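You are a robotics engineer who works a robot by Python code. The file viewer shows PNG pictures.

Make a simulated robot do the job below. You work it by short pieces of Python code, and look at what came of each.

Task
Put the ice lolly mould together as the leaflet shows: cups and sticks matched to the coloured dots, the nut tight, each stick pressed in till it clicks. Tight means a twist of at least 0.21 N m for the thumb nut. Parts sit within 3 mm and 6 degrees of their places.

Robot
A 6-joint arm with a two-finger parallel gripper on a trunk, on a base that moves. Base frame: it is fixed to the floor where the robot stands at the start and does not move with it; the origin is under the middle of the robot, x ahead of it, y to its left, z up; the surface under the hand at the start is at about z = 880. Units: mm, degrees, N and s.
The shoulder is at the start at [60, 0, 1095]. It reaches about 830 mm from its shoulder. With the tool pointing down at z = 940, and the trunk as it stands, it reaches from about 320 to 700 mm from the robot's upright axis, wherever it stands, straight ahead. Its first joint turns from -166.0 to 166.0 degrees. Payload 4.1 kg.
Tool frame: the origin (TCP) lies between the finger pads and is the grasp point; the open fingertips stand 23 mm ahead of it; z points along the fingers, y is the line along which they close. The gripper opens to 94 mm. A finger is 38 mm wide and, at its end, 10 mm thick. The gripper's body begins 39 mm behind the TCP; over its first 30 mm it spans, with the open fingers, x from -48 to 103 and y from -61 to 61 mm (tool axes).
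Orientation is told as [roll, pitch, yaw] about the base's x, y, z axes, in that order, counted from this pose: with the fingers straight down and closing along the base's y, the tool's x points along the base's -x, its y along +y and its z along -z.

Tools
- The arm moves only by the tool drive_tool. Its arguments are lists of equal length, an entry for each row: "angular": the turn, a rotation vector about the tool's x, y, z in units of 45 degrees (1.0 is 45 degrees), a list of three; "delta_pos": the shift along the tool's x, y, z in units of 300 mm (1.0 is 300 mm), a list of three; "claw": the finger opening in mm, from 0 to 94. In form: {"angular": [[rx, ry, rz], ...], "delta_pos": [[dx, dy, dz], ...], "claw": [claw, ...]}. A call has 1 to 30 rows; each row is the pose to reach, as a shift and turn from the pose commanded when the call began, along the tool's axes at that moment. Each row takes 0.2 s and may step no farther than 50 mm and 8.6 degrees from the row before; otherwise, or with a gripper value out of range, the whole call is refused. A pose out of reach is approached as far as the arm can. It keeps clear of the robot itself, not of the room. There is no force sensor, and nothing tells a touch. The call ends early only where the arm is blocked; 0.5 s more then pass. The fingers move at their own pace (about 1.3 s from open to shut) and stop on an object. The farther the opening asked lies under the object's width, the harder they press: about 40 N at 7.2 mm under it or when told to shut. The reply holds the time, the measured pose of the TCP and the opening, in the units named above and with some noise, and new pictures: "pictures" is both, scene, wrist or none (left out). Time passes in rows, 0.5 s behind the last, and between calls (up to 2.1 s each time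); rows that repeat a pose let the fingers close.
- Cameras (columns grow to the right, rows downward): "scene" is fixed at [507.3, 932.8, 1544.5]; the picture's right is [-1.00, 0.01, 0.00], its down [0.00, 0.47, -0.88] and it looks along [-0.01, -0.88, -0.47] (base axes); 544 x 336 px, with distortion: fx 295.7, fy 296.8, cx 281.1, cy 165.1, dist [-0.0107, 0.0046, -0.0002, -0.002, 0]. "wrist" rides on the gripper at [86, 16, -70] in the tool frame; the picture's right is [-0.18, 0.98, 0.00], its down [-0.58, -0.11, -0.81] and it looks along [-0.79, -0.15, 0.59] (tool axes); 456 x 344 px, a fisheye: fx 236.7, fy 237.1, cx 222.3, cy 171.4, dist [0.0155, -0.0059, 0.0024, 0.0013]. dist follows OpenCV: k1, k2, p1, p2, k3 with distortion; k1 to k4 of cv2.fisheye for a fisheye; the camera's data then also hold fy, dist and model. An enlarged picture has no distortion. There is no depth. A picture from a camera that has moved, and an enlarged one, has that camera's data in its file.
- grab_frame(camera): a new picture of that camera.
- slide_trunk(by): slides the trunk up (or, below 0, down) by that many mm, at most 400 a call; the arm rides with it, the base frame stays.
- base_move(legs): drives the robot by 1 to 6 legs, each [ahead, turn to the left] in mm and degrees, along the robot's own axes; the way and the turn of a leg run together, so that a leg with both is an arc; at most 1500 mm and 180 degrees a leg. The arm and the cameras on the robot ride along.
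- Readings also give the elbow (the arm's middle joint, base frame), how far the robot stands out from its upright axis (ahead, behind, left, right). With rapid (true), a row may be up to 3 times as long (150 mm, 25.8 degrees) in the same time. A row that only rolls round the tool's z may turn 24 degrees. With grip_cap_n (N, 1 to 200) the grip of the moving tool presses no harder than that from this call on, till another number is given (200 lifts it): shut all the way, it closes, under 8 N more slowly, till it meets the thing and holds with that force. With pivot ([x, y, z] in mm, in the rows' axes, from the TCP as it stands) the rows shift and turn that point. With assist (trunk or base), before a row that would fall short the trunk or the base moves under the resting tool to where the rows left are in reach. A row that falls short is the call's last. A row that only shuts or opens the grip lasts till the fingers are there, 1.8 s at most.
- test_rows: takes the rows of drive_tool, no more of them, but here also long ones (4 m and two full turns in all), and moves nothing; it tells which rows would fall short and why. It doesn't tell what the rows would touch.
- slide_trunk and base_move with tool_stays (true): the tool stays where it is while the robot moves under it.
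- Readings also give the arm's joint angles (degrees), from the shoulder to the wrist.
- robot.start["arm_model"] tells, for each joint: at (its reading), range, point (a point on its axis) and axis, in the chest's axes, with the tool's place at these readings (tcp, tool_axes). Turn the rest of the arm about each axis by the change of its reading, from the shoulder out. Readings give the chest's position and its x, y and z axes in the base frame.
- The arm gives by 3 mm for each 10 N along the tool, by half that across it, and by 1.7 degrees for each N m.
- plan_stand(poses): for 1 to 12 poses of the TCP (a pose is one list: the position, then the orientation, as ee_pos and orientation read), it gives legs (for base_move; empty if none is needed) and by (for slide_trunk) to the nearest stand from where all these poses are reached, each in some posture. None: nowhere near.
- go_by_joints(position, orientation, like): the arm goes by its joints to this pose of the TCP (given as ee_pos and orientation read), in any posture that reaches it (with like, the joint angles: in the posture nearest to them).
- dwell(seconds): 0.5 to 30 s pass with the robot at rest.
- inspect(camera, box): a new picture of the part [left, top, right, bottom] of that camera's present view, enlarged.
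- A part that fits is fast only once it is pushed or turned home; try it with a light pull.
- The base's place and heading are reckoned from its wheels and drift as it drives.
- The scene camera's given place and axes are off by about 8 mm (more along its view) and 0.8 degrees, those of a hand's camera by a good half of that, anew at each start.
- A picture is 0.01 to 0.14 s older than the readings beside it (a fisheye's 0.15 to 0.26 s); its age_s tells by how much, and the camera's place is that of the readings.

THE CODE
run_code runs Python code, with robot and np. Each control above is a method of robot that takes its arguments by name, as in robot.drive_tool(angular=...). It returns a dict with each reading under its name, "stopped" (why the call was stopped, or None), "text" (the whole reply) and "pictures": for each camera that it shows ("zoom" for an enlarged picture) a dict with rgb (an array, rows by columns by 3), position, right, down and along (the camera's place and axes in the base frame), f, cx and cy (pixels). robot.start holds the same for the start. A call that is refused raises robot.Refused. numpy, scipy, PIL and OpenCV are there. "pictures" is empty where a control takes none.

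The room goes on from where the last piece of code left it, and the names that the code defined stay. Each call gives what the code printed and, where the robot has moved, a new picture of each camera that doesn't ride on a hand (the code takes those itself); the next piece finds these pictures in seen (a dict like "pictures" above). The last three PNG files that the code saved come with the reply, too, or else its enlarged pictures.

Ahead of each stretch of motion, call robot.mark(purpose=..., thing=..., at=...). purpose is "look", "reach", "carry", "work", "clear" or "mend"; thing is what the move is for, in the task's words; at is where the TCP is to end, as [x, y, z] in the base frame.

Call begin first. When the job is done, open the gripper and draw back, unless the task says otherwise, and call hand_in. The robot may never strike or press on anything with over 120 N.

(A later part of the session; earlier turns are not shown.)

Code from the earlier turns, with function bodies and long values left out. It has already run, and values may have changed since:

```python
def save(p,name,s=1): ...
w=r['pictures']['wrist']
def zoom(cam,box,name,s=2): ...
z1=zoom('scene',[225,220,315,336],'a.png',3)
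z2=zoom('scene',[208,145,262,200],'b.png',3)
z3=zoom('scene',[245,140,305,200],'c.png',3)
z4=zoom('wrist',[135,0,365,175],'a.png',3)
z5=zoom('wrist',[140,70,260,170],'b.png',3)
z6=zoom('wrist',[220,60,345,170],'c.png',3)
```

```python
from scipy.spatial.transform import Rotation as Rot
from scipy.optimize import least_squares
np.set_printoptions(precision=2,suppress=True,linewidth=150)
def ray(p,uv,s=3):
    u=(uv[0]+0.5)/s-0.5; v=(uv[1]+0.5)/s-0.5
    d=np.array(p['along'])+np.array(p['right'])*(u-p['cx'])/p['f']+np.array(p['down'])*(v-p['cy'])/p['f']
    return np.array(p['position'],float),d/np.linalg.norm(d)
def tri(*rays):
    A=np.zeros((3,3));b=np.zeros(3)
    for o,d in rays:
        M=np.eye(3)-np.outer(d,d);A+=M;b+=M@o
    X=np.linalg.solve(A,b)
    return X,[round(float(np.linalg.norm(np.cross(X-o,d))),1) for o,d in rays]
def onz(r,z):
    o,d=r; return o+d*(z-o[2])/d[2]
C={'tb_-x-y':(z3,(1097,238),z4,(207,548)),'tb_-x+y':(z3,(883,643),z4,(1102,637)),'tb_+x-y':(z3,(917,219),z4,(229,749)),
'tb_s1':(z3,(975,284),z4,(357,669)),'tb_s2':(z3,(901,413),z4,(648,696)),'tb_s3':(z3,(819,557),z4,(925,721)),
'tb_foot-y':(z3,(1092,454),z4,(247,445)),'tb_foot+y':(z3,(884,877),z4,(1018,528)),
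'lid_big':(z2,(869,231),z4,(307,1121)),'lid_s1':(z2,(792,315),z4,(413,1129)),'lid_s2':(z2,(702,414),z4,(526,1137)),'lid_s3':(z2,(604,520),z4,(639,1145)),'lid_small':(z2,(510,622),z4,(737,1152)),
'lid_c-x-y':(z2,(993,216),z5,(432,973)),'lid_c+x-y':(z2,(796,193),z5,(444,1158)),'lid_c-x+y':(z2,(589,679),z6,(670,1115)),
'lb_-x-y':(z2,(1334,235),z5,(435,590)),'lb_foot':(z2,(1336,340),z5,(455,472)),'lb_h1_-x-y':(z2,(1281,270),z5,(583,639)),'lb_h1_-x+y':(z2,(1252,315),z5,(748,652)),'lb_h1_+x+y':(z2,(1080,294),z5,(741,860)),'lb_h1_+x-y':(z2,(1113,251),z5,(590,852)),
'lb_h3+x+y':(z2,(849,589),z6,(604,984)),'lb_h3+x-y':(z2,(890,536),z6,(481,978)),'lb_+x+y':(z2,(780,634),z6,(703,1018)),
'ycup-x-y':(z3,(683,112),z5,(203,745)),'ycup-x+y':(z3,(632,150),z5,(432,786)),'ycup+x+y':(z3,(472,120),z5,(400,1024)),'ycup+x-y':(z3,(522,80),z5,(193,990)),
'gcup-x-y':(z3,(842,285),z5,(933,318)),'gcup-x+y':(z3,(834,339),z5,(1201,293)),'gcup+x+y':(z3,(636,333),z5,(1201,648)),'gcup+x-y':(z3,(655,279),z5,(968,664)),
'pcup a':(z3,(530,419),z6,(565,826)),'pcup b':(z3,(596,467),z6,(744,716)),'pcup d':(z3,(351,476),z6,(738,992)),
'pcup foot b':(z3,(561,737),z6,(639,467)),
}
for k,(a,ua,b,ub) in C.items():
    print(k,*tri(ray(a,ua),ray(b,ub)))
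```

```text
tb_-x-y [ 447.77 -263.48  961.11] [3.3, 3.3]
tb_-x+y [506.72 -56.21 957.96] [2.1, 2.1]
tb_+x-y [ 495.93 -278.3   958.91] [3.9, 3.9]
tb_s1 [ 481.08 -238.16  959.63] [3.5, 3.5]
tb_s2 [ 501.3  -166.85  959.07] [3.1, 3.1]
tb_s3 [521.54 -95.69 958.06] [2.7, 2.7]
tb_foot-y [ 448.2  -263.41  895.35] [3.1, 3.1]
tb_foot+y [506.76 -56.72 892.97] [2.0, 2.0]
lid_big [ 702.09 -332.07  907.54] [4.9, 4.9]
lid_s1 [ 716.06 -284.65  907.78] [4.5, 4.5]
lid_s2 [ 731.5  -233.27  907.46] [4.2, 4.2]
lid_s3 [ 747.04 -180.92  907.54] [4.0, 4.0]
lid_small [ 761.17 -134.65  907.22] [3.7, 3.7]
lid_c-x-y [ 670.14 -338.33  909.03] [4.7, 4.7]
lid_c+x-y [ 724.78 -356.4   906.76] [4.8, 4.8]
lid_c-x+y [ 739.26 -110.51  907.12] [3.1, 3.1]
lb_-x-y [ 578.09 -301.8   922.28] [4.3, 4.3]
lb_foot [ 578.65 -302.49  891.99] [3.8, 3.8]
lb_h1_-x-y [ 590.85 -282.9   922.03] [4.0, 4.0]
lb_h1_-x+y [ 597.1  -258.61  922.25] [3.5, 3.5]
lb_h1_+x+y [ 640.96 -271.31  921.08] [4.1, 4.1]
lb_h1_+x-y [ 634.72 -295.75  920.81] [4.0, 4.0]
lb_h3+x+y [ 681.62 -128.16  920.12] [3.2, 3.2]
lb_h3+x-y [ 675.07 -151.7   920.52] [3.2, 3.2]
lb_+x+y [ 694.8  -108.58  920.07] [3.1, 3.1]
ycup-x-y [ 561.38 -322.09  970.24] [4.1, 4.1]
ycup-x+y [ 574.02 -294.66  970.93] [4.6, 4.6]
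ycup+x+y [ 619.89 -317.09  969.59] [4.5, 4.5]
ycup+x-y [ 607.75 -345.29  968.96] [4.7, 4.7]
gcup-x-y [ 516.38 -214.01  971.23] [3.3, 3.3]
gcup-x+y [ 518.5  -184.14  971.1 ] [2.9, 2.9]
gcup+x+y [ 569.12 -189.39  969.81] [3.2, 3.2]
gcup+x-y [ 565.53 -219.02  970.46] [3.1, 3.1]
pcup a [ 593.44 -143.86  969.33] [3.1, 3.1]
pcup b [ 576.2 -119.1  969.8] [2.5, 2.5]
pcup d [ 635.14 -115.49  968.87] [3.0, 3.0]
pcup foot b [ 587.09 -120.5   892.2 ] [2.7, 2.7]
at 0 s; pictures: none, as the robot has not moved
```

```python
zt=890
print('rack base corners',onz(ray(z1,(561,893)),zt+3),onz(ray(z1,(882,953)),zt+3),onz(ray(z1,(1020,299)),zt+3))
f=onz(ray(z1,(851,936)),zt+3); print('foot',f)
for h in (950,960,965,970,975):
    print(h,[onz(ray(z1,u),h)[:2] for u in [(846,768),(579,720),(998,143),(790,116)]])
print('nut left top',onz(ray(z5,(1146,800)),908),onz(ray(z5,(1180,855)),908),onz(ray(z5,(1205,750)),908), 'bottom',onz(ray(z5,(1212,708)),892))
print('nut scene bottom',onz(ray(z2,(985,578)),892),onz(ray(z2,(940,565)),892),onz(ray(z2,(1020,570)),892))
print('table edge',onz(ray(z1,(1185,0)),zt),onz(ray(z1,(945,999)),zt), onz(ray(z3,(1540,990)),zt))
z7=zoom('scene',[290,150,470,336],'a.png',2)
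z8=zoom('scene',[265,40,345,130],'b.png',3)
z9=zoom('wrist',[215,110,265,145],'c.png',2)
```

```text
rack base corners [599.18 496.58 893.  ] [511.81 514.12 893.  ] [464.39 278.2  893.  ]
foot [520.13 509.34 893.  ]
950 [array([520.92, 500.75]), array([591.93, 486.11]), array([472.4, 262.8]), array([544.24, 248.54])]
960 [array([520.69, 508.02]), array([590.51, 493.63]), array([472.99, 274.07]), array([543.62, 260.05])]
965 [array([520.58, 511.65]), array([589.8 , 497.38]), array([473.28, 279.71]), array([543.31, 265.8 ])]
970 [array([520.46, 515.29]), array([589.09, 501.14]), array([473.57, 285.34]), array([543.  , 271.56])]
975 [array([520.35, 518.92]), array([588.37, 504.9 ]), array([473.87, 290.98]), array([542.69, 277.31])]
nut left top [ 647.03 -202.42  908.  ] [ 660.81 -198.17  908.  ] [ 637.84 -191.49  908.  ] bottom [ 643.09 -189.82  892.  ]
nut scene bottom [ 660.45 -185.79  892.  ] [ 671.93 -192.08  892.  ] [ 652.42 -189.55  892.  ]
table edge [389.48 110.38 890.  ] [495.23 524.86 890.  ] [356.62 -14.13 890.  ]
at 0 s; pictures: a.png, b.png, c.png
```

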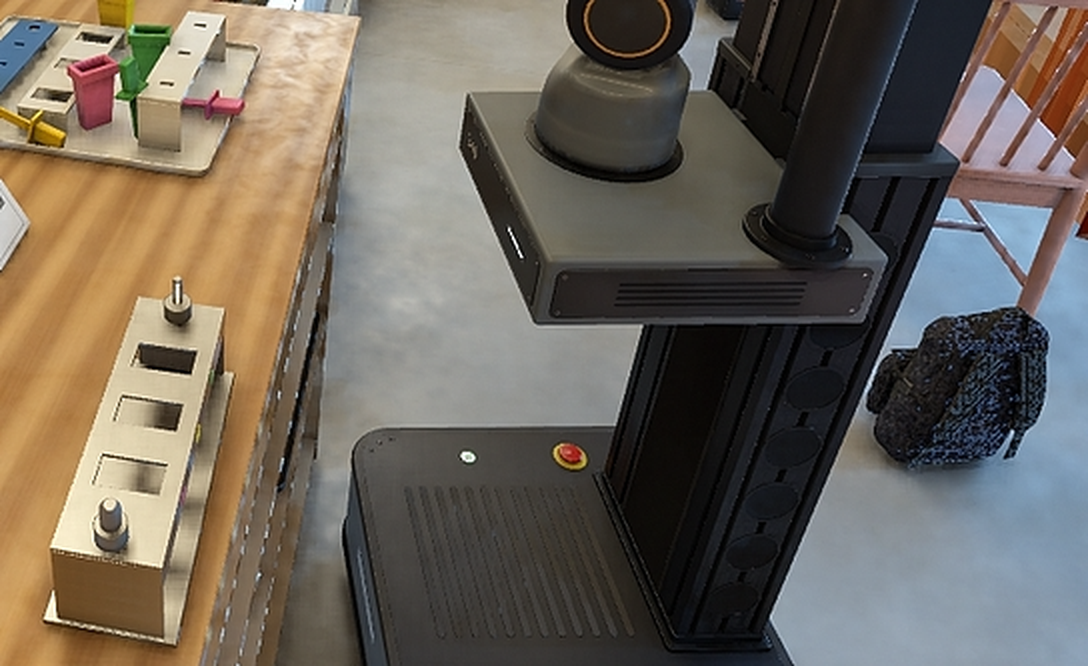

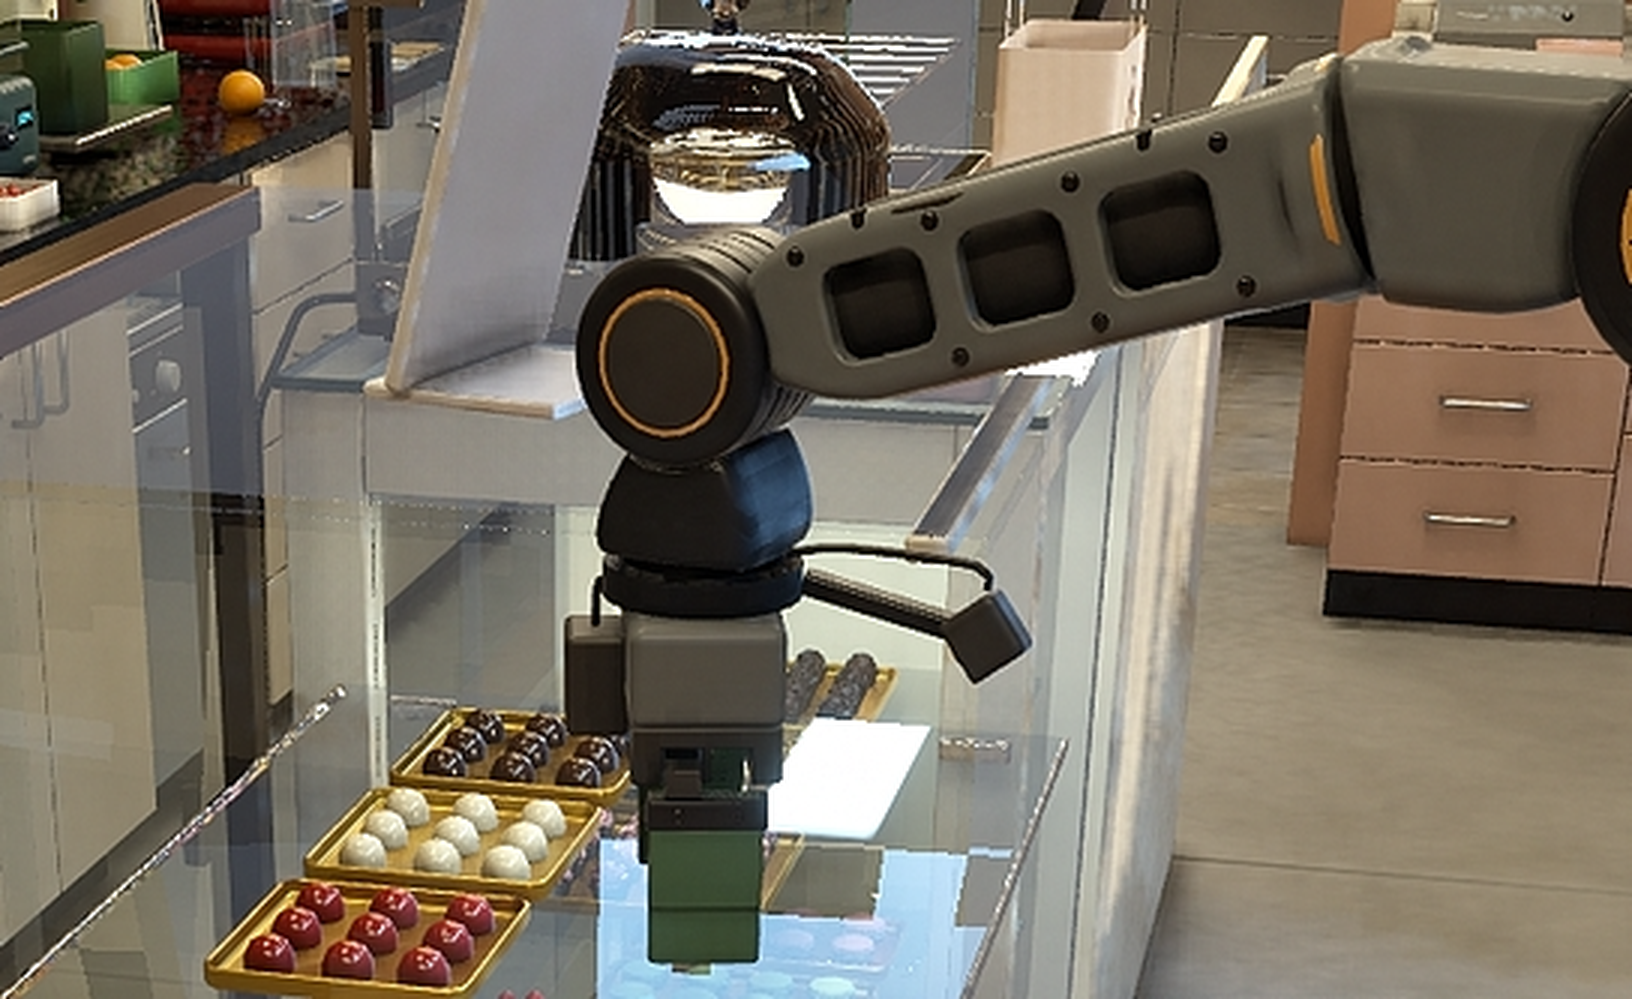

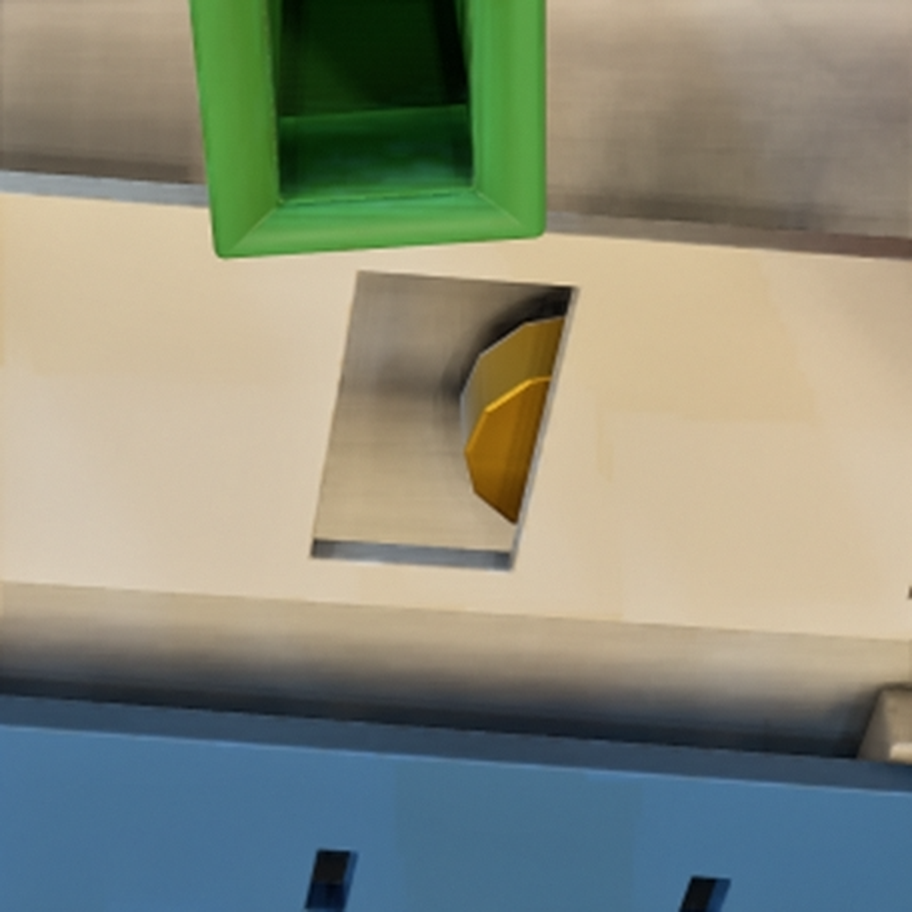

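```python
z10=zoom('scene',[280,230,400,336],'a.png',3)
z11=zoom('scene',[295,145,365,245],'b.png',3)
print(robot.plan_stand(poses=[[731,-233,920,0,0,-106],[545,455,990,0,0,-12]]))
am=robot.start['arm_model']
print(np.array(am['point']),np.array(am['axis']))
```

```text
{'stopped': None, 'text': 'legs: None\nby: None', 'legs': None, 'by': None, 'pictures': {}}
[[  60.     0.  -160.8]
 [  60.     0.     0.1]
 [  77.5   -9.1   91.6]
 [ 149.8  -46.6  297.6]
 [ 250.7  -98.9  299.6]
 [ 444.5 -199.5  230.4]
 [ 444.5 -199.5  160.4]] [[ 0.    0.   -1.  ]
 [ 0.46  0.89  0.  ]
 [ 0.    0.    0.  ]
 [ 0.46  0.89  0.  ]
 [ 0.85 -0.44 -0.3 ]
 [ 0.46  0.89 -0.  ]
 [-0.    0.   -1.  ]]
at 0 s; pictures: scene, a.png, b.png
```

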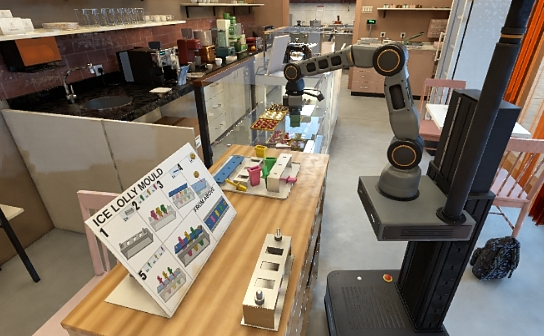

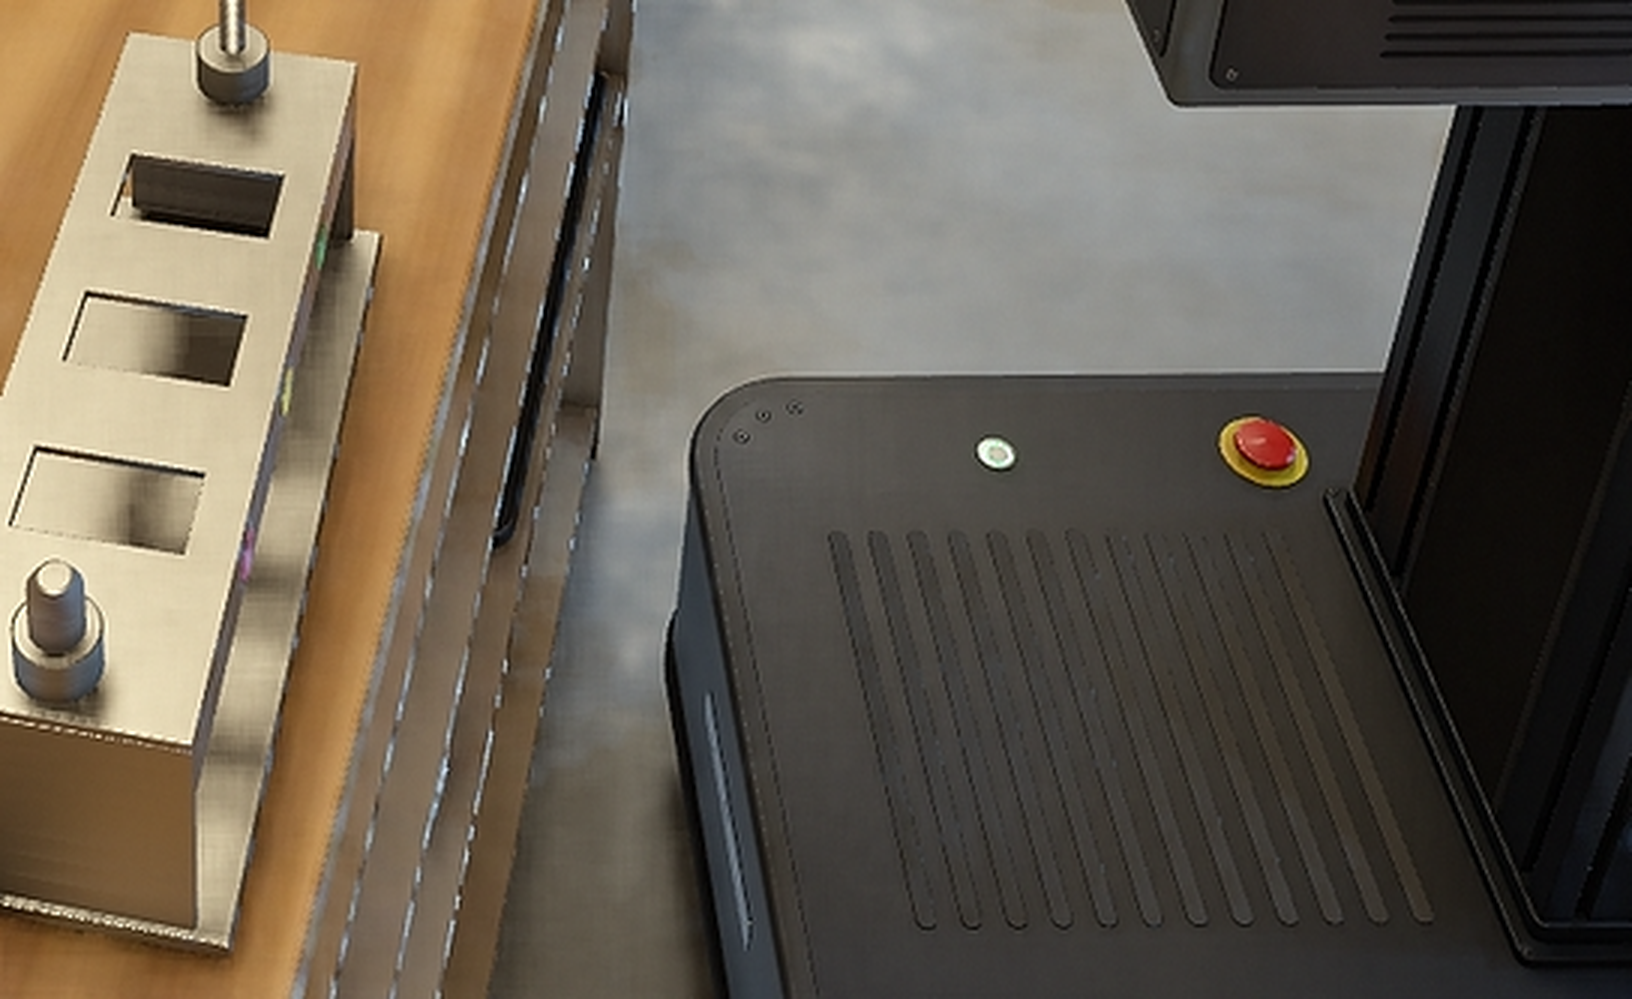

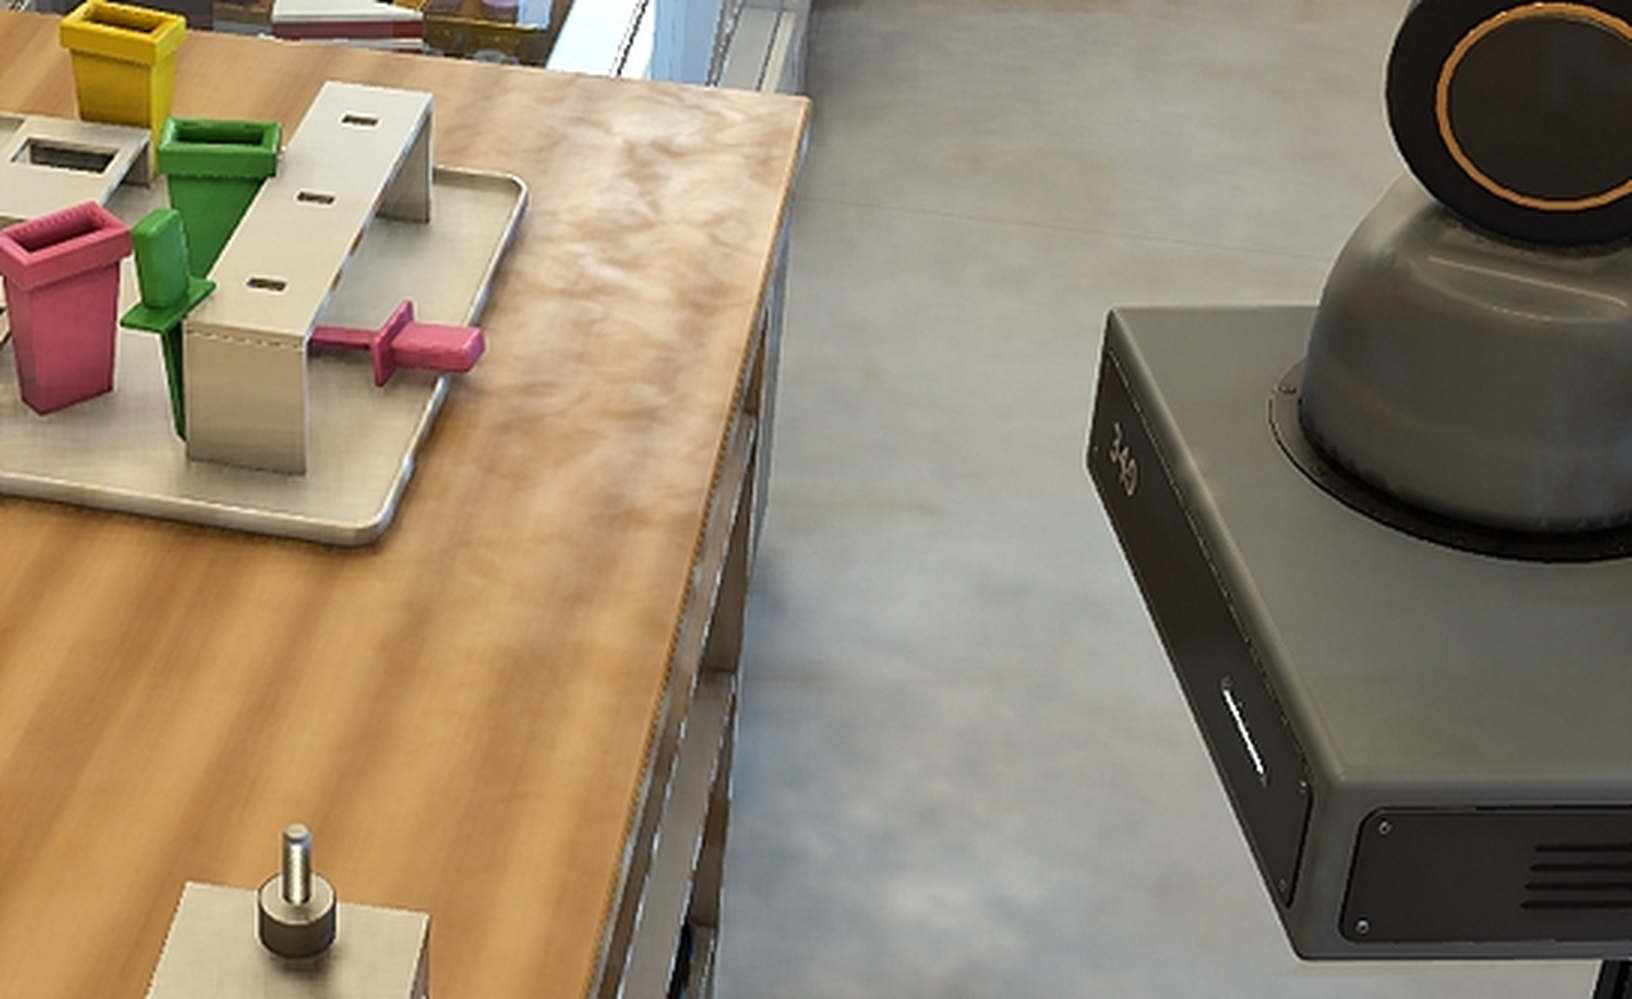

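```python
def ony(r,y):
    o,d=r; return o+d*(y-o[1])/d[1]
p=ony(ray(z10,(900,376)),-258); print('far edge',p)
for u in [(692,470),(720,660),(785,990)]: print('front top',onz(ray(z10,u),p[2]))
for u in [(668,660),(720,990)]: print('bumper',[onz(ray(z10,u),z) for z in (50,100,150)])
for u in [(598,460),(630,10),(490,990)]: print('counter foot',[onz(ray(z10,u),z) for z in (0,100,200)])
for u in [(808,98),(585,995)]: print('top edge',onz(ray(z11,u),885))
for u in [(540,0),(295,995)]: print('top edge',onz(ray(z10,u),885))
print('platform',ony(ray(z11,(1112,310)),-150),ony(ray(z11,(1330,780)),150))
for P in ([[731,-233,920,0,0,-16]],[[731,-233,920,0,0,-106]],[[731,-233,920,0,0,74]],[[545,455,990,0,0,-12]],[[731,-233,920,0,0,-16],[545,455,990,0,0,-12]]):
    print(robot.plan_stand(poses=P)['text'])
```

```text
far edge [ 114.09 -258.    240.53]
front top [ 249.32 -189.33  240.53]
front top [252.46 -63.23 240.53]
front top [249.1  118.73 240.53]
bumper [array([ 247.36, -208.99,   50.  ]), array([ 256.06, -170.79,  100.  ]), array([ 264.76, -132.59,  150.  ])]
bumper [array([247.23,  -0.47,  50.  ]), array([255.93,  30.76, 100.  ]), array([264.63,  61.98, 150.  ])]
counter foot [array([ 265.29, -405.25,    0.  ]), array([ 280.96, -318.61,  100.  ]), array([ 296.63, -231.98,  200.  ])]
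counter foot [array([ 185.1 , -870.44,    0.  ]), array([ 205.96, -753.69,  100.  ]), array([ 226.82, -636.94,  200.  ])]
counter foot [array([369.66, -32.61,   0.  ]), array([378.58,  29.9 , 100.  ]), array([387.49,  92.4 , 200.  ])]
top edge [ 252.87 -416.57  885.  ]
top edge [420.71 227.7  885.  ]
top edge [401.39 157.2  885.  ]
top edge [496.03 521.48 885.  ]
platform [ 166.24 -150.    914.73] [164.42 150.   906.26]
legs: None
by: None
legs: None
by: None
legs: None
by: None
legs: [[0.0, 63.4], [167.7, 0.0], [0.0, -63.4]]
by: 0.0
legs: None
by: None
at 0 s; pictures: scene
```

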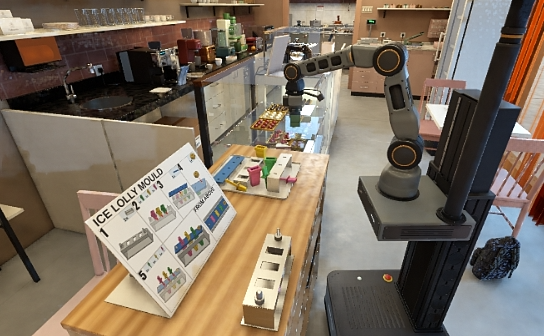

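```python
for i in range(4):
    r=robot.grab_frame(camera='wrist'); print({k:v for k,v in r.items() if k not in('pictures',)}, r['pictures']['wrist']['position'])
# handle height
n=np.array([np.cos(np.radians(14.5)),-np.sin(np.radians(14.5)),0])
def onplane(r,n,c):
    o,d=r; return o+d*(c-n@o)/(n@d)
for c in (320,335,349): print(c,onplane(ray(z10,(600,80)),n,c),onplane(ray(z10,(503,540)),n,c))
zf1=zoom('wrist',[45,115,155,240],'a.png',2)
zf2=zoom('wrist',[285,85,395,230],'b.png',2)
zf3=zoom('scene',[282,90,318,130],'c.png',3)
```

```text
{'stopped': None, 'text': 'taken', 'taken': ''} [ 358.4 -182.5 1218.2]
{'stopped': None, 'text': 'taken', 'taken': ''} [ 358.4 -182.5 1218.2]
{'stopped': None, 'text': 'taken', 'taken': ''} [ 358.4 -182.5 1218.2]
{'stopped': None, 'text': 'taken', 'taken': ''} [ 358.4 -182.5 1218.2]
320 [389.45 227.82 910.82] [437.6  414.01 914.82]
335 [361.12  58.39 758.53] [420.85 289.32 763.48]
349 [334.69 -99.74 616.39] [405.21 172.95 622.23]
at 0 s; pictures: a.png, b.png, c.png
```

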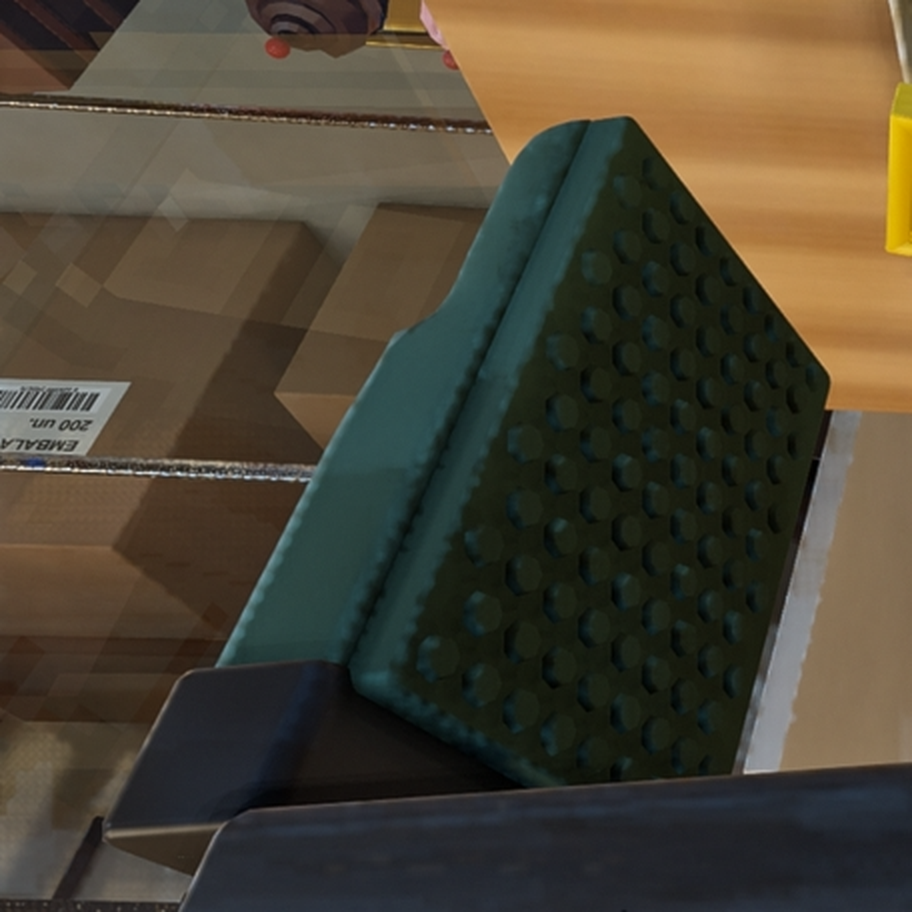

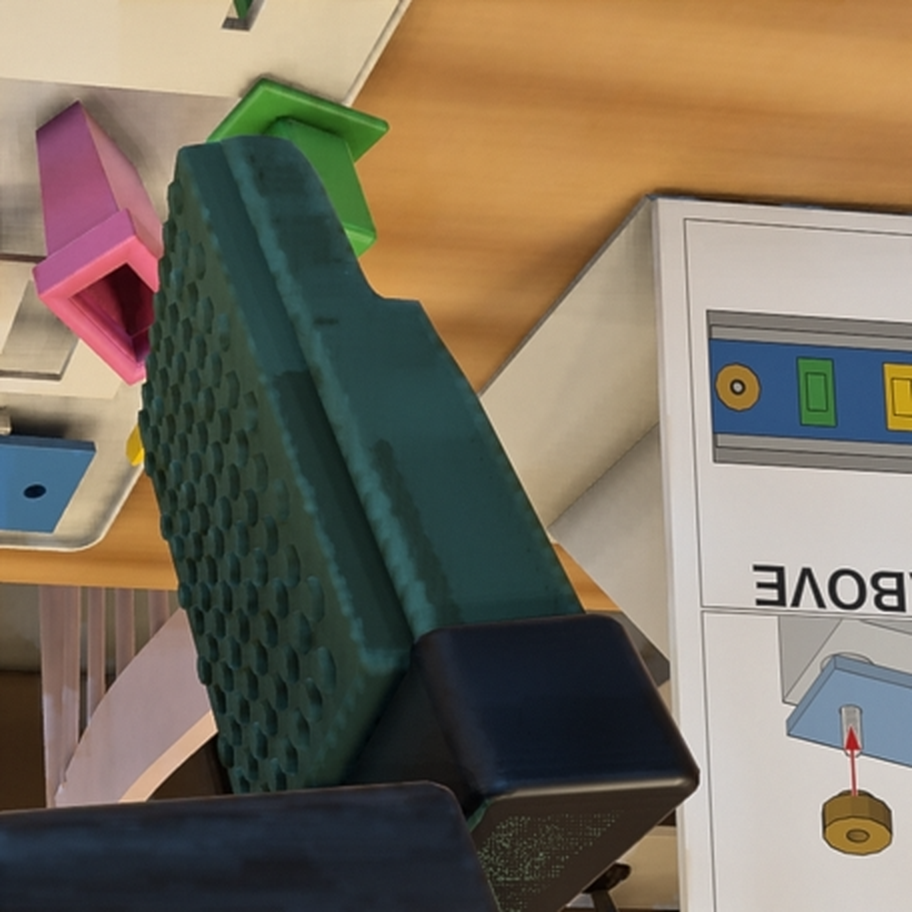

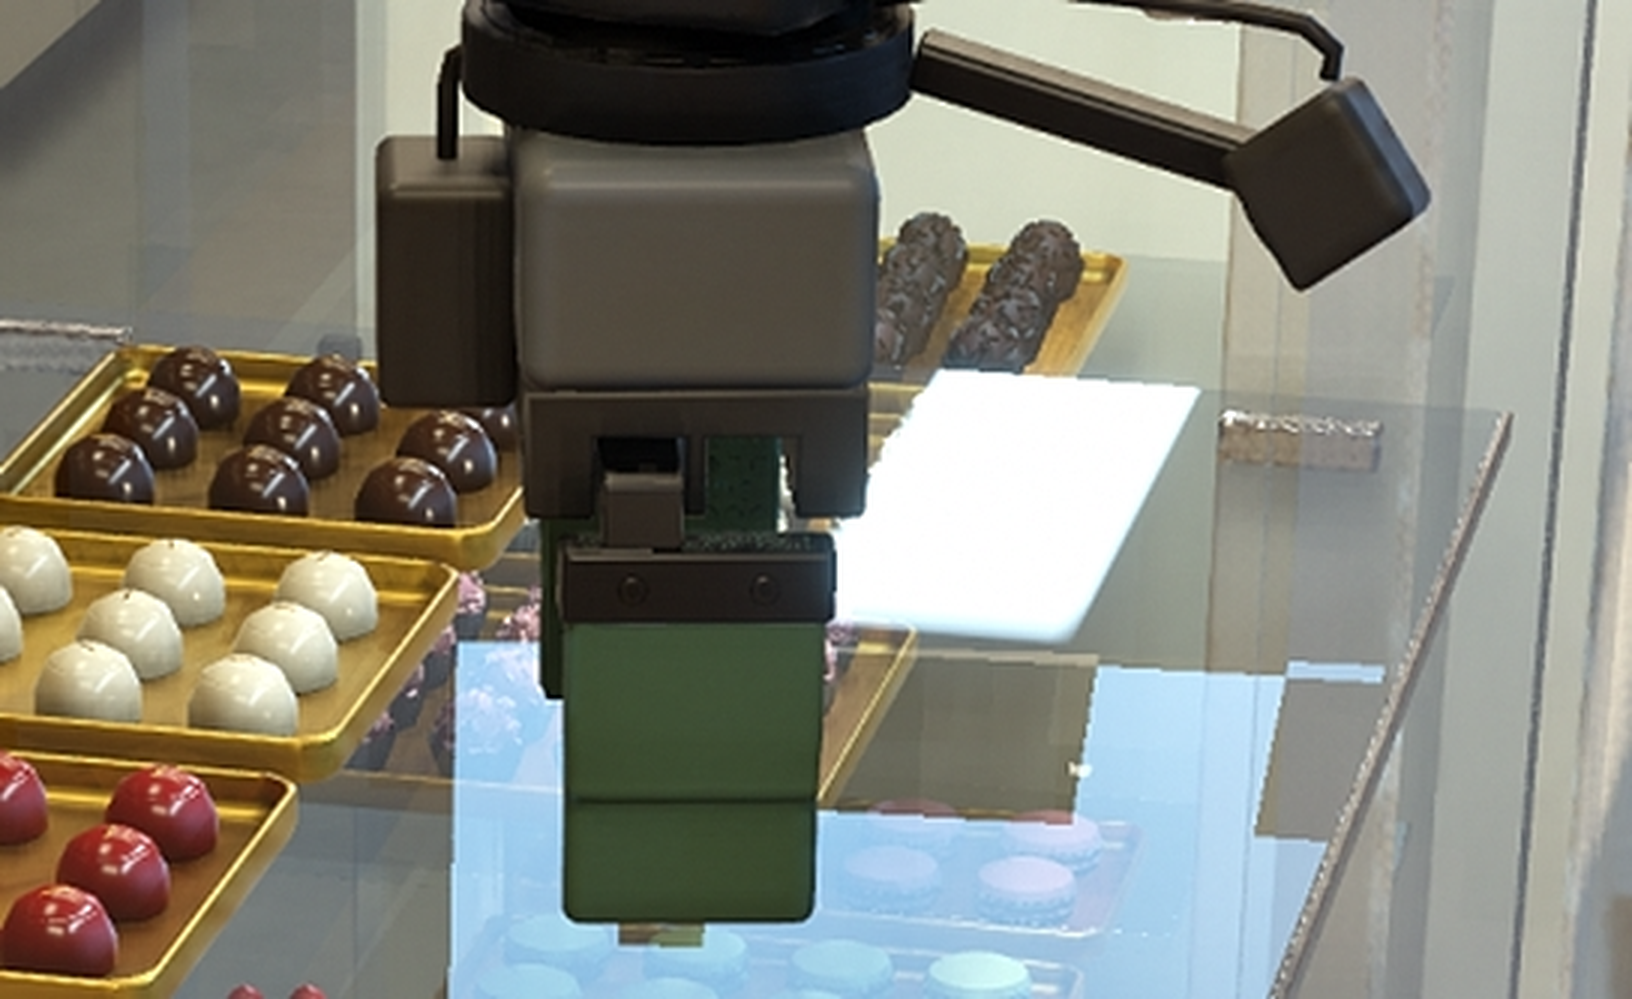

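```python
R0=np.diag([-1.,1,-1])
def Rof(o): return Rot.from_euler('xyz',o,degrees=True).as_matrix()@R0
def Oof(R): return Rot.from_matrix(R@R0).as_euler('xyz',degrees=True)
st=robot.start
Rs=Rof(st['orientation']); ps=np.array(st['ee_pos'])
Rc=np.array([w['right'],w['down'],w['along']]).T
Rtc0=Rs.T@Rc; ptc0=Rs.T@(w['position']-ps)
print(Rtc0.T.round(4),ptc0)
def proj(p,X,s=3):
    d=np.asarray(X,float)-p['position']; z=d@p['along']
    return np.array([(p['cx']+p['f']*(d@p['right'])/z+.5)*s-.5,(p['cy']+p['f']*(d@p['down'])/z+.5)*s-.5])
for t in [(19,-47,23),(-19,-47,23),(19,-47,-23)]: print(t,proj(zf1,ps+Rs@np.array(t),2))
for t in [(19,47,23),(-19,47,23),(19,47,-23)]: print(t,proj(zf2,ps+Rs@np.array(t),2))
for t in [(19,55,23),(-19,55,23),(-19,-47,23),(86,16,-70)]: print(t,proj(zf3,ps+Rs@np.array(t),3))
print(robot.test_rows(angular=[[0,0,0]],delta_pos=[[0,0,0.1]],claw=[94]))
```

```text
[[-0.19  0.98 -0.  ]
 [-0.58 -0.11 -0.81]
 [-0.79 -0.15  0.59]] [ 86.44  15.88 -70.33]
(19, -47, 23) [735.55  74.45]
(-19, -47, 23) [917.38 345.86]
(19, -47, -23) [566.48 531.7 ]
(19, 47, 23) [231.29 103.2 ]
(-19, 47, 23) [184.89 397.05]
(19, 47, -23) [405.52 512.15]
(19, 55, 23) [ 819.53 1002.72]
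(-19, 55, 23) [ 574.79 1003.66]
(-19, -47, 23) [551.5  779.68]
(86, 16, -70) [1255.56  341.94]
{'stopped': None, 'text': 'every row is in reach', 'every row is in reach': '', 'pictures': {}}
at 0 s; pictures: scene
```

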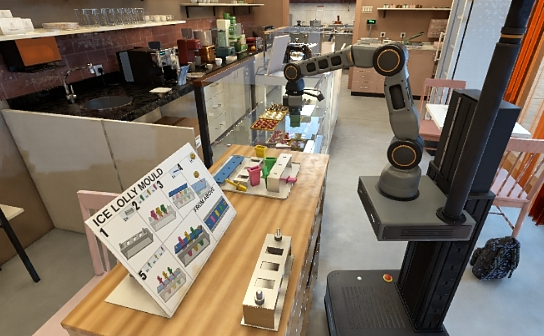

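```python
from scipy.sparse import lil_matrix
VIEWS={}   # name -> dict(cam, p(given pos), R(given axes), stand, tool pose)
OBS=[]     # (view, point, dir in cam, sigma rad)
TOOLPT={}  # name -> (xyz prior in tool, sigma) for points which ride with the tool
def camR(p): 
    R=np.array([p['right'],p['down'],p['along']],float).T
    u,_,vt=np.linalg.svd(R); return u@vt
Rtc0=Rs.T@camR(w)
def addview(name,r,stand):
    VIEWS[name]=dict(p=np.array(r['ee_pos'],float),R=Rof(r['orientation']),stand=stand)
def cdir(p,uv,s):
    u=(uv[0]+0.5)/s-0.5; v=(uv[1]+0.5)/s-0.5
    d=np.array([(u-p['cx'])/p['f'],(v-p['cy'])/p['f'],1.]); return d/np.linalg.norm(d)
SC0=(np.array(z1['position'],float),camR(z1))
def iscene(p): return np.linalg.norm(np.array(p['position'])-SC0[0])<30
def addobs(view,p,pts,s=3,sig=1.0):
    for k,uv in pts.items():
        d=cdir(p,uv,s)
        OBS.append((view,'s' if iscene(p) else 'w',k,d,sig*max(0.8*d[2]**1.5/p['f'],0.0003)))
CAL=dict(w=np.zeros(6),s=np.zeros(6),stand={0:np.zeros(3)},view={},pts={})
def rv(v): return Rot.from_rotvec(v).as_matrix()
def toolpose(view,cal=None):
    cal=cal or CAL
    V=VIEWS[view]; e=cal['view'].get(view,np.zeros(6)); s=cal['stand'].get(V['stand'],np.zeros(3))
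    Rz=rv([0,0,s[2]])
    return Rz@(V['p']+e[:3])+np.array([s[0],s[1],0]), Rz@rv(e[3:])@V['R']
def wcam_tool(cal=None):
    cal=cal or CAL
    return ptc0+cal['w'][:3], Rtc0@rv(cal['w'][3:])
def campose(view,c,cal=None):
    cal=cal or CAL
    if c=='s': return SC0[0]+cal['s'][:3], SC0[1]@rv(cal['s'][3:])
    p,R=toolpose(view,cal); a,B=wcam_tool(cal); return p+R@a,R@B
EXTRA=[]
def solve(verbose=True):
    names=sorted({o[2] for o in OBS}); views=sorted({o[0] for o in OBS}); stands=sorted({VIEWS[v]['stand'] for v in views}-{0})
    for k in names:
        if k not in CAL['pts']:
            if k in TOOLPT and TOOLPT[k][0] is not None: CAL['pts'][k]=np.array(TOOLPT[k][0],float)
            else:
                rs=[]
                for v,c,kk,d,sg in OBS:
                    if kk==k:
                        p,R=campose(v,c); dd=R@d
                        if k in TOOLPT:
                            tp,tR=toolpose(v); p=tR.T@(p-tp); dd=tR.T@dd
                        rs.append((p,dd))
                CAL['pts'][k]=tri(*rs)[0] if len(rs)>1 else (onz(rs[0],920) if k not in TOOLPT else rs[0][0]+130*rs[0][1])
    def pack(): return np.concatenate([CAL['w'],CAL['s']]+[CAL['stand'].get(s,np.zeros(3)) for s in stands]+[CAL['view'].get(v,np.zeros(6)) for v in views]+[CAL['pts'][k] for k in names])
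    def unpack(x):
        c=dict(w=x[:6],s=x[6:12],stand={0:np.zeros(3)},view={},pts={}); i=12
        for s in stands: c['stand'][s]=x[i:i+3]; i+=3
        for v in views: c['view'][v]=x[i:i+6]; i+=6
        for k in names: c['pts'][k]=x[i:i+3]; i+=3
        return c
    x0=pack(); P0={k:CAL['pts'][k].copy() for k in names}
    def res(x,split=False):
        c=unpack(x); out=[]; cp={}; tp={v:toolpose(v,c) for v in views}
        for v,cc,k,d,sg in OBS:
            if (v,cc) not in cp: cp[(v,cc)]=campose(v,cc,c)
            p,R=cp[(v,cc)]; X=c['pts'][k]
            if k in TOOLPT: X=tp[v][0]+tp[v][1]@X
            q=R.T@(X-p); q=q/np.sqrt(q@q); out.append((q-d)/sg)
        if split: return out
        out+= [c['w'][:3]/5,c['w'][3:]/np.radians(.5),c['s'][:3]/9,c['s'][3:]/np.radians(.8)]
        for s in stands: out.append(c['stand'][s]/np.array([10,10,np.radians(2)]))
        for v in views: out+=[c['view'][v][:3]/0.35,c['view'][v][3:]/np.radians(0.1)]
        for k in names:
            if k in TOOLPT and TOOLPT[k][0] is not None: out.append((c['pts'][k]-TOOLPT[k][0])/np.array(TOOLPT[k][1]))
            else: out.append((c['pts'][k]-P0[k])/500)
        for f in EXTRA: out.append(np.atleast_1d(f(c['pts'])))
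        return np.concatenate(out)
    sol=least_squares(res,x0,loss='soft_l1',f_scale=2.0,x_scale='jac',max_nfev=30)
    c=unpack(sol.x)
    for k in ('w','s'): CAL[k]=c[k]
    for k in ('stand','view','pts'): CAL[k].update(c[k])
    if verbose:
        e=[np.linalg.norm(a) for a in res(sol.x,True)]
        sd=np.sqrt(np.diag(np.linalg.pinv(sol.jac.T@sol.jac)))
        print('w',CAL['w'][:3],np.degrees(CAL['w'][3:]),'+-',sd[:3],np.degrees(sd[3:6]),'\ns',CAL['s'][:3],np.degrees(CAL['s'][3:]),'+-',sd[6:9],'rms',np.sqrt(np.mean(np.square(e))).round(2))
        print('stands',{s:(v[:2],round(np.degrees(v[2]),2)) for s,v in CAL['stand'].items()})
        print('worst',[(OBS[i][0],OBS[i][1],OBS[i][2],round(e[i],1)) for i in np.argsort(e)[::-1][:6]])
addview('v0',st,0)
for k,(a,ua,b,ub) in C.items():
    sg=2.5 if 'cup' in k or 'foot' in k or 'lid_c' in k else 1.2
    addobs('v0',a,{k:ua},sig=sg); addobs('v0',b,{k:ub},sig=sg)
TOOLPT.update({'fL+':((19,-47.5,23),(.7,.7,.7)),'fL-':((-19,-47.5,23),(.7,.7,.7)),'fR+':((19,47.5,23),(.7,.7,.7)),'fR-':((-19,47.5,23),(.7,.7,.7)),'fo+':((19,54,23),(.7,2,.7)),'fo-':((-19,54,23),(.7,2,.7))})
addobs('v0',zf1,{'fL+':(628,114),'fL-':(832,379)},2,2);addobs('v0',zf2,{'fR+':(176,146),'fR-':(138,420)},2,2)
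addobs('v0',zf3,{'fo+':(813,922),'fo-':(563,922),'fL-':(541,699)},3,2)
def flat(ks,sig=0.3): 
    return lambda P:(np.array([P[k][2] for k in ks])-np.mean([P[k][2] for k in ks]))/sig
EXTRA+=[flat(['tb_-x-y','tb_-x+y','tb_+x-y','tb_s1','tb_s2','tb_s3']),flat(['lid_big','lid_s1','lid_s2','lid_s3','lid_small']),flat([k for k in C if k.startswith('lb') and 'foot' not in k]),flat([k for k in C if 'cup' in k and 'foot' not in k],.6),flat([k for k in C if 'foot' in k],.8)]
solve()
for k,v in CAL['pts'].items(): print(k,v)
```

```text
w [-0.95  6.18  5.7 ] [-0.39  0.35 -0.13] +- [0.8  1.09 0.9 ] [0.3  0.42 0.23] 
s [ 2.01 -0.27 -4.06] [-0.42  0.15  0.22] +- [5.82 7.   4.59] rms 0.28
stands {0: (array([0., 0.]), np.float64(0.0))}
worst [('v0', 's', 'lb_h1_-x+y', np.float64(0.9)), ('v0', 'w', 'lb_h1_-x+y', np.float64(0.7)), ('v0', 's', 'ycup-x+y', np.float64(0.6)), ('v0', 'w', 'fR-', np.float64(0.5)), ('v0', 's', 'tb_+x-y', np.float64(0.5)), ('v0', 's', 'lb_h1_+x-y', np.float64(0.5))]
fL+ [ 18.86 -47.63  22.79]
fL- [-18.82 -47.8   22.95]
fR+ [18.44 47.62 22.54]
fR- [-18.5   47.67  23.55]
fo+ [19.19 54.33 23.06]
fo- [-19.15  53.95  23.  ]
gcup+x+y [ 569.88 -180.88  963.16]
gcup+x-y [ 566.73 -210.67  963.26]
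gcup-x+y [ 519.85 -176.1   963.22]
gcup-x-y [ 517.6  -206.08  963.21]
lb_+x+y [694.8  -99.36 915.1 ]
lb_-x-y [ 579.05 -293.08  915.11]
lb_foot [ 579.8  -293.73  885.24]
lb_h1_+x+y [ 641.32 -261.9   915.11]
lb_h1_+x-y [ 634.98 -286.14  915.07]
lb_h1_-x+y [ 598.34 -249.98  915.18]
lb_h1_-x-y [ 591.77 -274.09  915.11]
lb_h3+x+y [ 681.67 -118.93  915.07]
lb_h3+x-y [ 675.29 -142.5   915.12]
lid_big [ 701.63 -321.21  902.96]
lid_c+x-y [ 723.87 -345.18  902.12]
lid_c-x+y [ 738.88 -101.05  902.67]
lid_c-x-y [ 670.03 -328.02  903.53]
lid_s1 [ 715.67 -274.42  902.99]
lid_s2 [ 731.01 -223.16  902.97]
lid_s3 [ 746.64 -171.33  903.  ]
lid_small [ 760.67 -125.15  903.  ]
pcup a [ 593.93 -135.16  963.15]
pcup b [ 577.15 -110.51  963.23]
pcup d [ 635.34 -106.6   963.18]
pcup foot b [ 588.4  -111.83  885.41]
tb_+x-y [ 497.21 -270.65  950.64]
tb_-x+y [507.85 -47.6  950.68]
tb_-x-y [ 449.39 -257.21  950.71]
tb_foot+y [508.16 -48.22 885.37]
tb_foot-y [ 449.99 -256.76  885.29]
tb_s1 [ 482.52 -230.83  950.68]
tb_s2 [ 502.67 -158.89  950.72]
tb_s3 [522.7  -87.21 950.69]
ycup+x+y [ 619.89 -307.41  963.23]
ycup+x-y [ 607.34 -335.07  963.14]
ycup-x+y [ 574.73 -285.98  963.27]
ycup-x-y [ 562.09 -313.29  963.2 ]
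at 0 s; pictures: none, as the robot has not moved
```

```python
from scipy.spatial.transform import Slerp
CMD=dict(p=np.array([444.5,-199.5,1148.4]),R=Rof([0,0,0]),claw=94.)
LOG=[]
def plan(wps,v=42.,wv=7.5,blend=40.,ease=True,endslow=True,n=None,start=None):
    """wps: list of (p,R,claw). dense path with rounded corners, then rows"""
    S=start or CMD
    P=[S['p']]+[np.array(a[0],float) for a in wps]; RR=[S['R']]+[a[1] for a in wps]; CL=[S['claw']]+[a[2] for a in wps]
    ang=[np.degrees(Rot.from_matrix(RR[i].T@RR[i+1]).magnitude()) for i in range(len(wps))]
    dist=[np.linalg.norm(P[i+1]-P[i]) for i in range(len(wps))]
    L=np.array([max(dist[i],ang[i]*v/wv,1e-3) for i in range(len(wps))]); s=np.concatenate([[0],np.cumsum(L)])
    sl=Slerp(s,Rot.from_matrix(RR)); P=np.array(P)
    def pos(t):
        for i in range(1,len(s)-1):
            b=min(blend,L[i-1]*.45,L[i]*.45)
            if abs(t-s[i])<b:
                a0=P[i]+(P[i-1]-P[i])*b/L[i-1]; a1=P[i]+(P[i+1]-P[i])*b/L[i]; q=(t-s[i]+b)/(2*b)
                return (1-q)**2*a0+2*q*(1-q)*P[i]+q*q*a1
        return np.array([np.interp(t,s,P[:,k]) for k in range(3)])
    T=s[-1]
    for m in range(n or 1,200):
        wgt=np.ones(m)
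        if ease and m>=2:
            wgt[0]=min(wgt[0],.5)
            if m>=4: wgt[1]=.85
            if endslow:
                wgt[-1]=.35
                if m>=4: wgt[-2]=.7
        steps=wgt/wgt.sum()*T
        if steps.max()<=v+1e-6: break
    ts=np.clip(np.cumsum(steps),0,T)
    return [(pos(t),sl(t).as_matrix(),float(np.interp(t,s,CL))) for t in ts]
def rows_of(path):
    return dict(angular=[(np.degrees(Rot.from_matrix(CMD['R'].T@R).as_rotvec())/45).tolist() for p,R,c in path],delta_pos=[(CMD['R'].T@(p-CMD['p'])/300).tolist() for p,R,c in path],claw=[float(np.clip(c,0,94)) for p,R,c in path])
def run(path,quiet=False,**kw):
    global last
    for i in range(0,len(path),30):
        ch=path[i:i+30]
        r=robot.drive_tool(**rows_of(ch),**kw); last=r
        CMD.update(p=np.array(ch[-1][0],float),R=ch[-1][1],claw=ch[-1][2])
        e=np.array(r['ee_pos'])-CMD['p']; eo=np.degrees(Rot.from_matrix(Rof(r['orientation'])@CMD['R'].T).as_rotvec())
        LOG.append((r['time'],CMD['p'].copy(),CMD['R'].copy(),e,eo,r))
        if not quiet: print('t',r['time'],'pos',r['ee_pos'],'ori',r['orientation'],'gap',r['finger_gap'],'err',e,eo,'J',r['joint angles'],'stopped',r['stopped'])
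        if r['stopped']: print(r['text']); break
    return r
def test(path):
    k=max(1,int(np.ceil(len(path)/30))); pp=path[::-1][::k][::-1]
    return robot.test_rows(**rows_of(pp))['text']
def Ry(yaw): return Rof([0,0,yaw])
path=plan([([543.5,-193.4,1030],Ry(-5.4),52)])
print(len(path),test(path))
robot.mark(purpose='reach',thing='green cup',at=[543.5,-193.4,976])
r=run(path)
print(r['text'])
addview('v1',r,0)
w1=robot.grab_frame(camera='wrist')['pictures']['wrist']; save(w1,'a.png',2)
y1=zoom('wrist',[130,20,330,200],'b.png',3)
s1=zoom('scene',[235,125,305,195],'c.png',3)
```

```text
6 every row is in reach
t 1.6 pos [543.8, -195.2, 1029.8] ori [0.1, -0.1, -5.1] gap 51.9 err [ 0.3 -1.8 -0.2] [ 0.09 -0.11  0.3 ] J [22.0, 34.5, 0.0, 83.2, 0.1, 62.3, -16.9] stopped None
time: 1.6
ee_pos: [543.8, -195.2, 1029.8]
orientation: [0.1, -0.1, -5.1]
finger_gap: 51.9
joint angles: [22.0, 34.5, 0.0, 83.2, 0.1, 62.3, -16.9]
elbow: [251.2, -78.0, 1329.6]
joints allow a turn about the tool's z of: [190.0, -150.0]
trunk travel left (down, up): [-525.0, 65.0]
robot x, y, heading: [0.4, -2.6, -0.4]
stands out: [595.0, 255.0, 280.0, 268.0]
chest position: [0.3, 1.5, 1095.2]
chest axes: [[1.0, 0.0, 0.0], [0.0, 1.0, 0.0], [0.0, 0.0, 1.0]]
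at 2 s; pictures: scene, a.png, b.png, c.png
```

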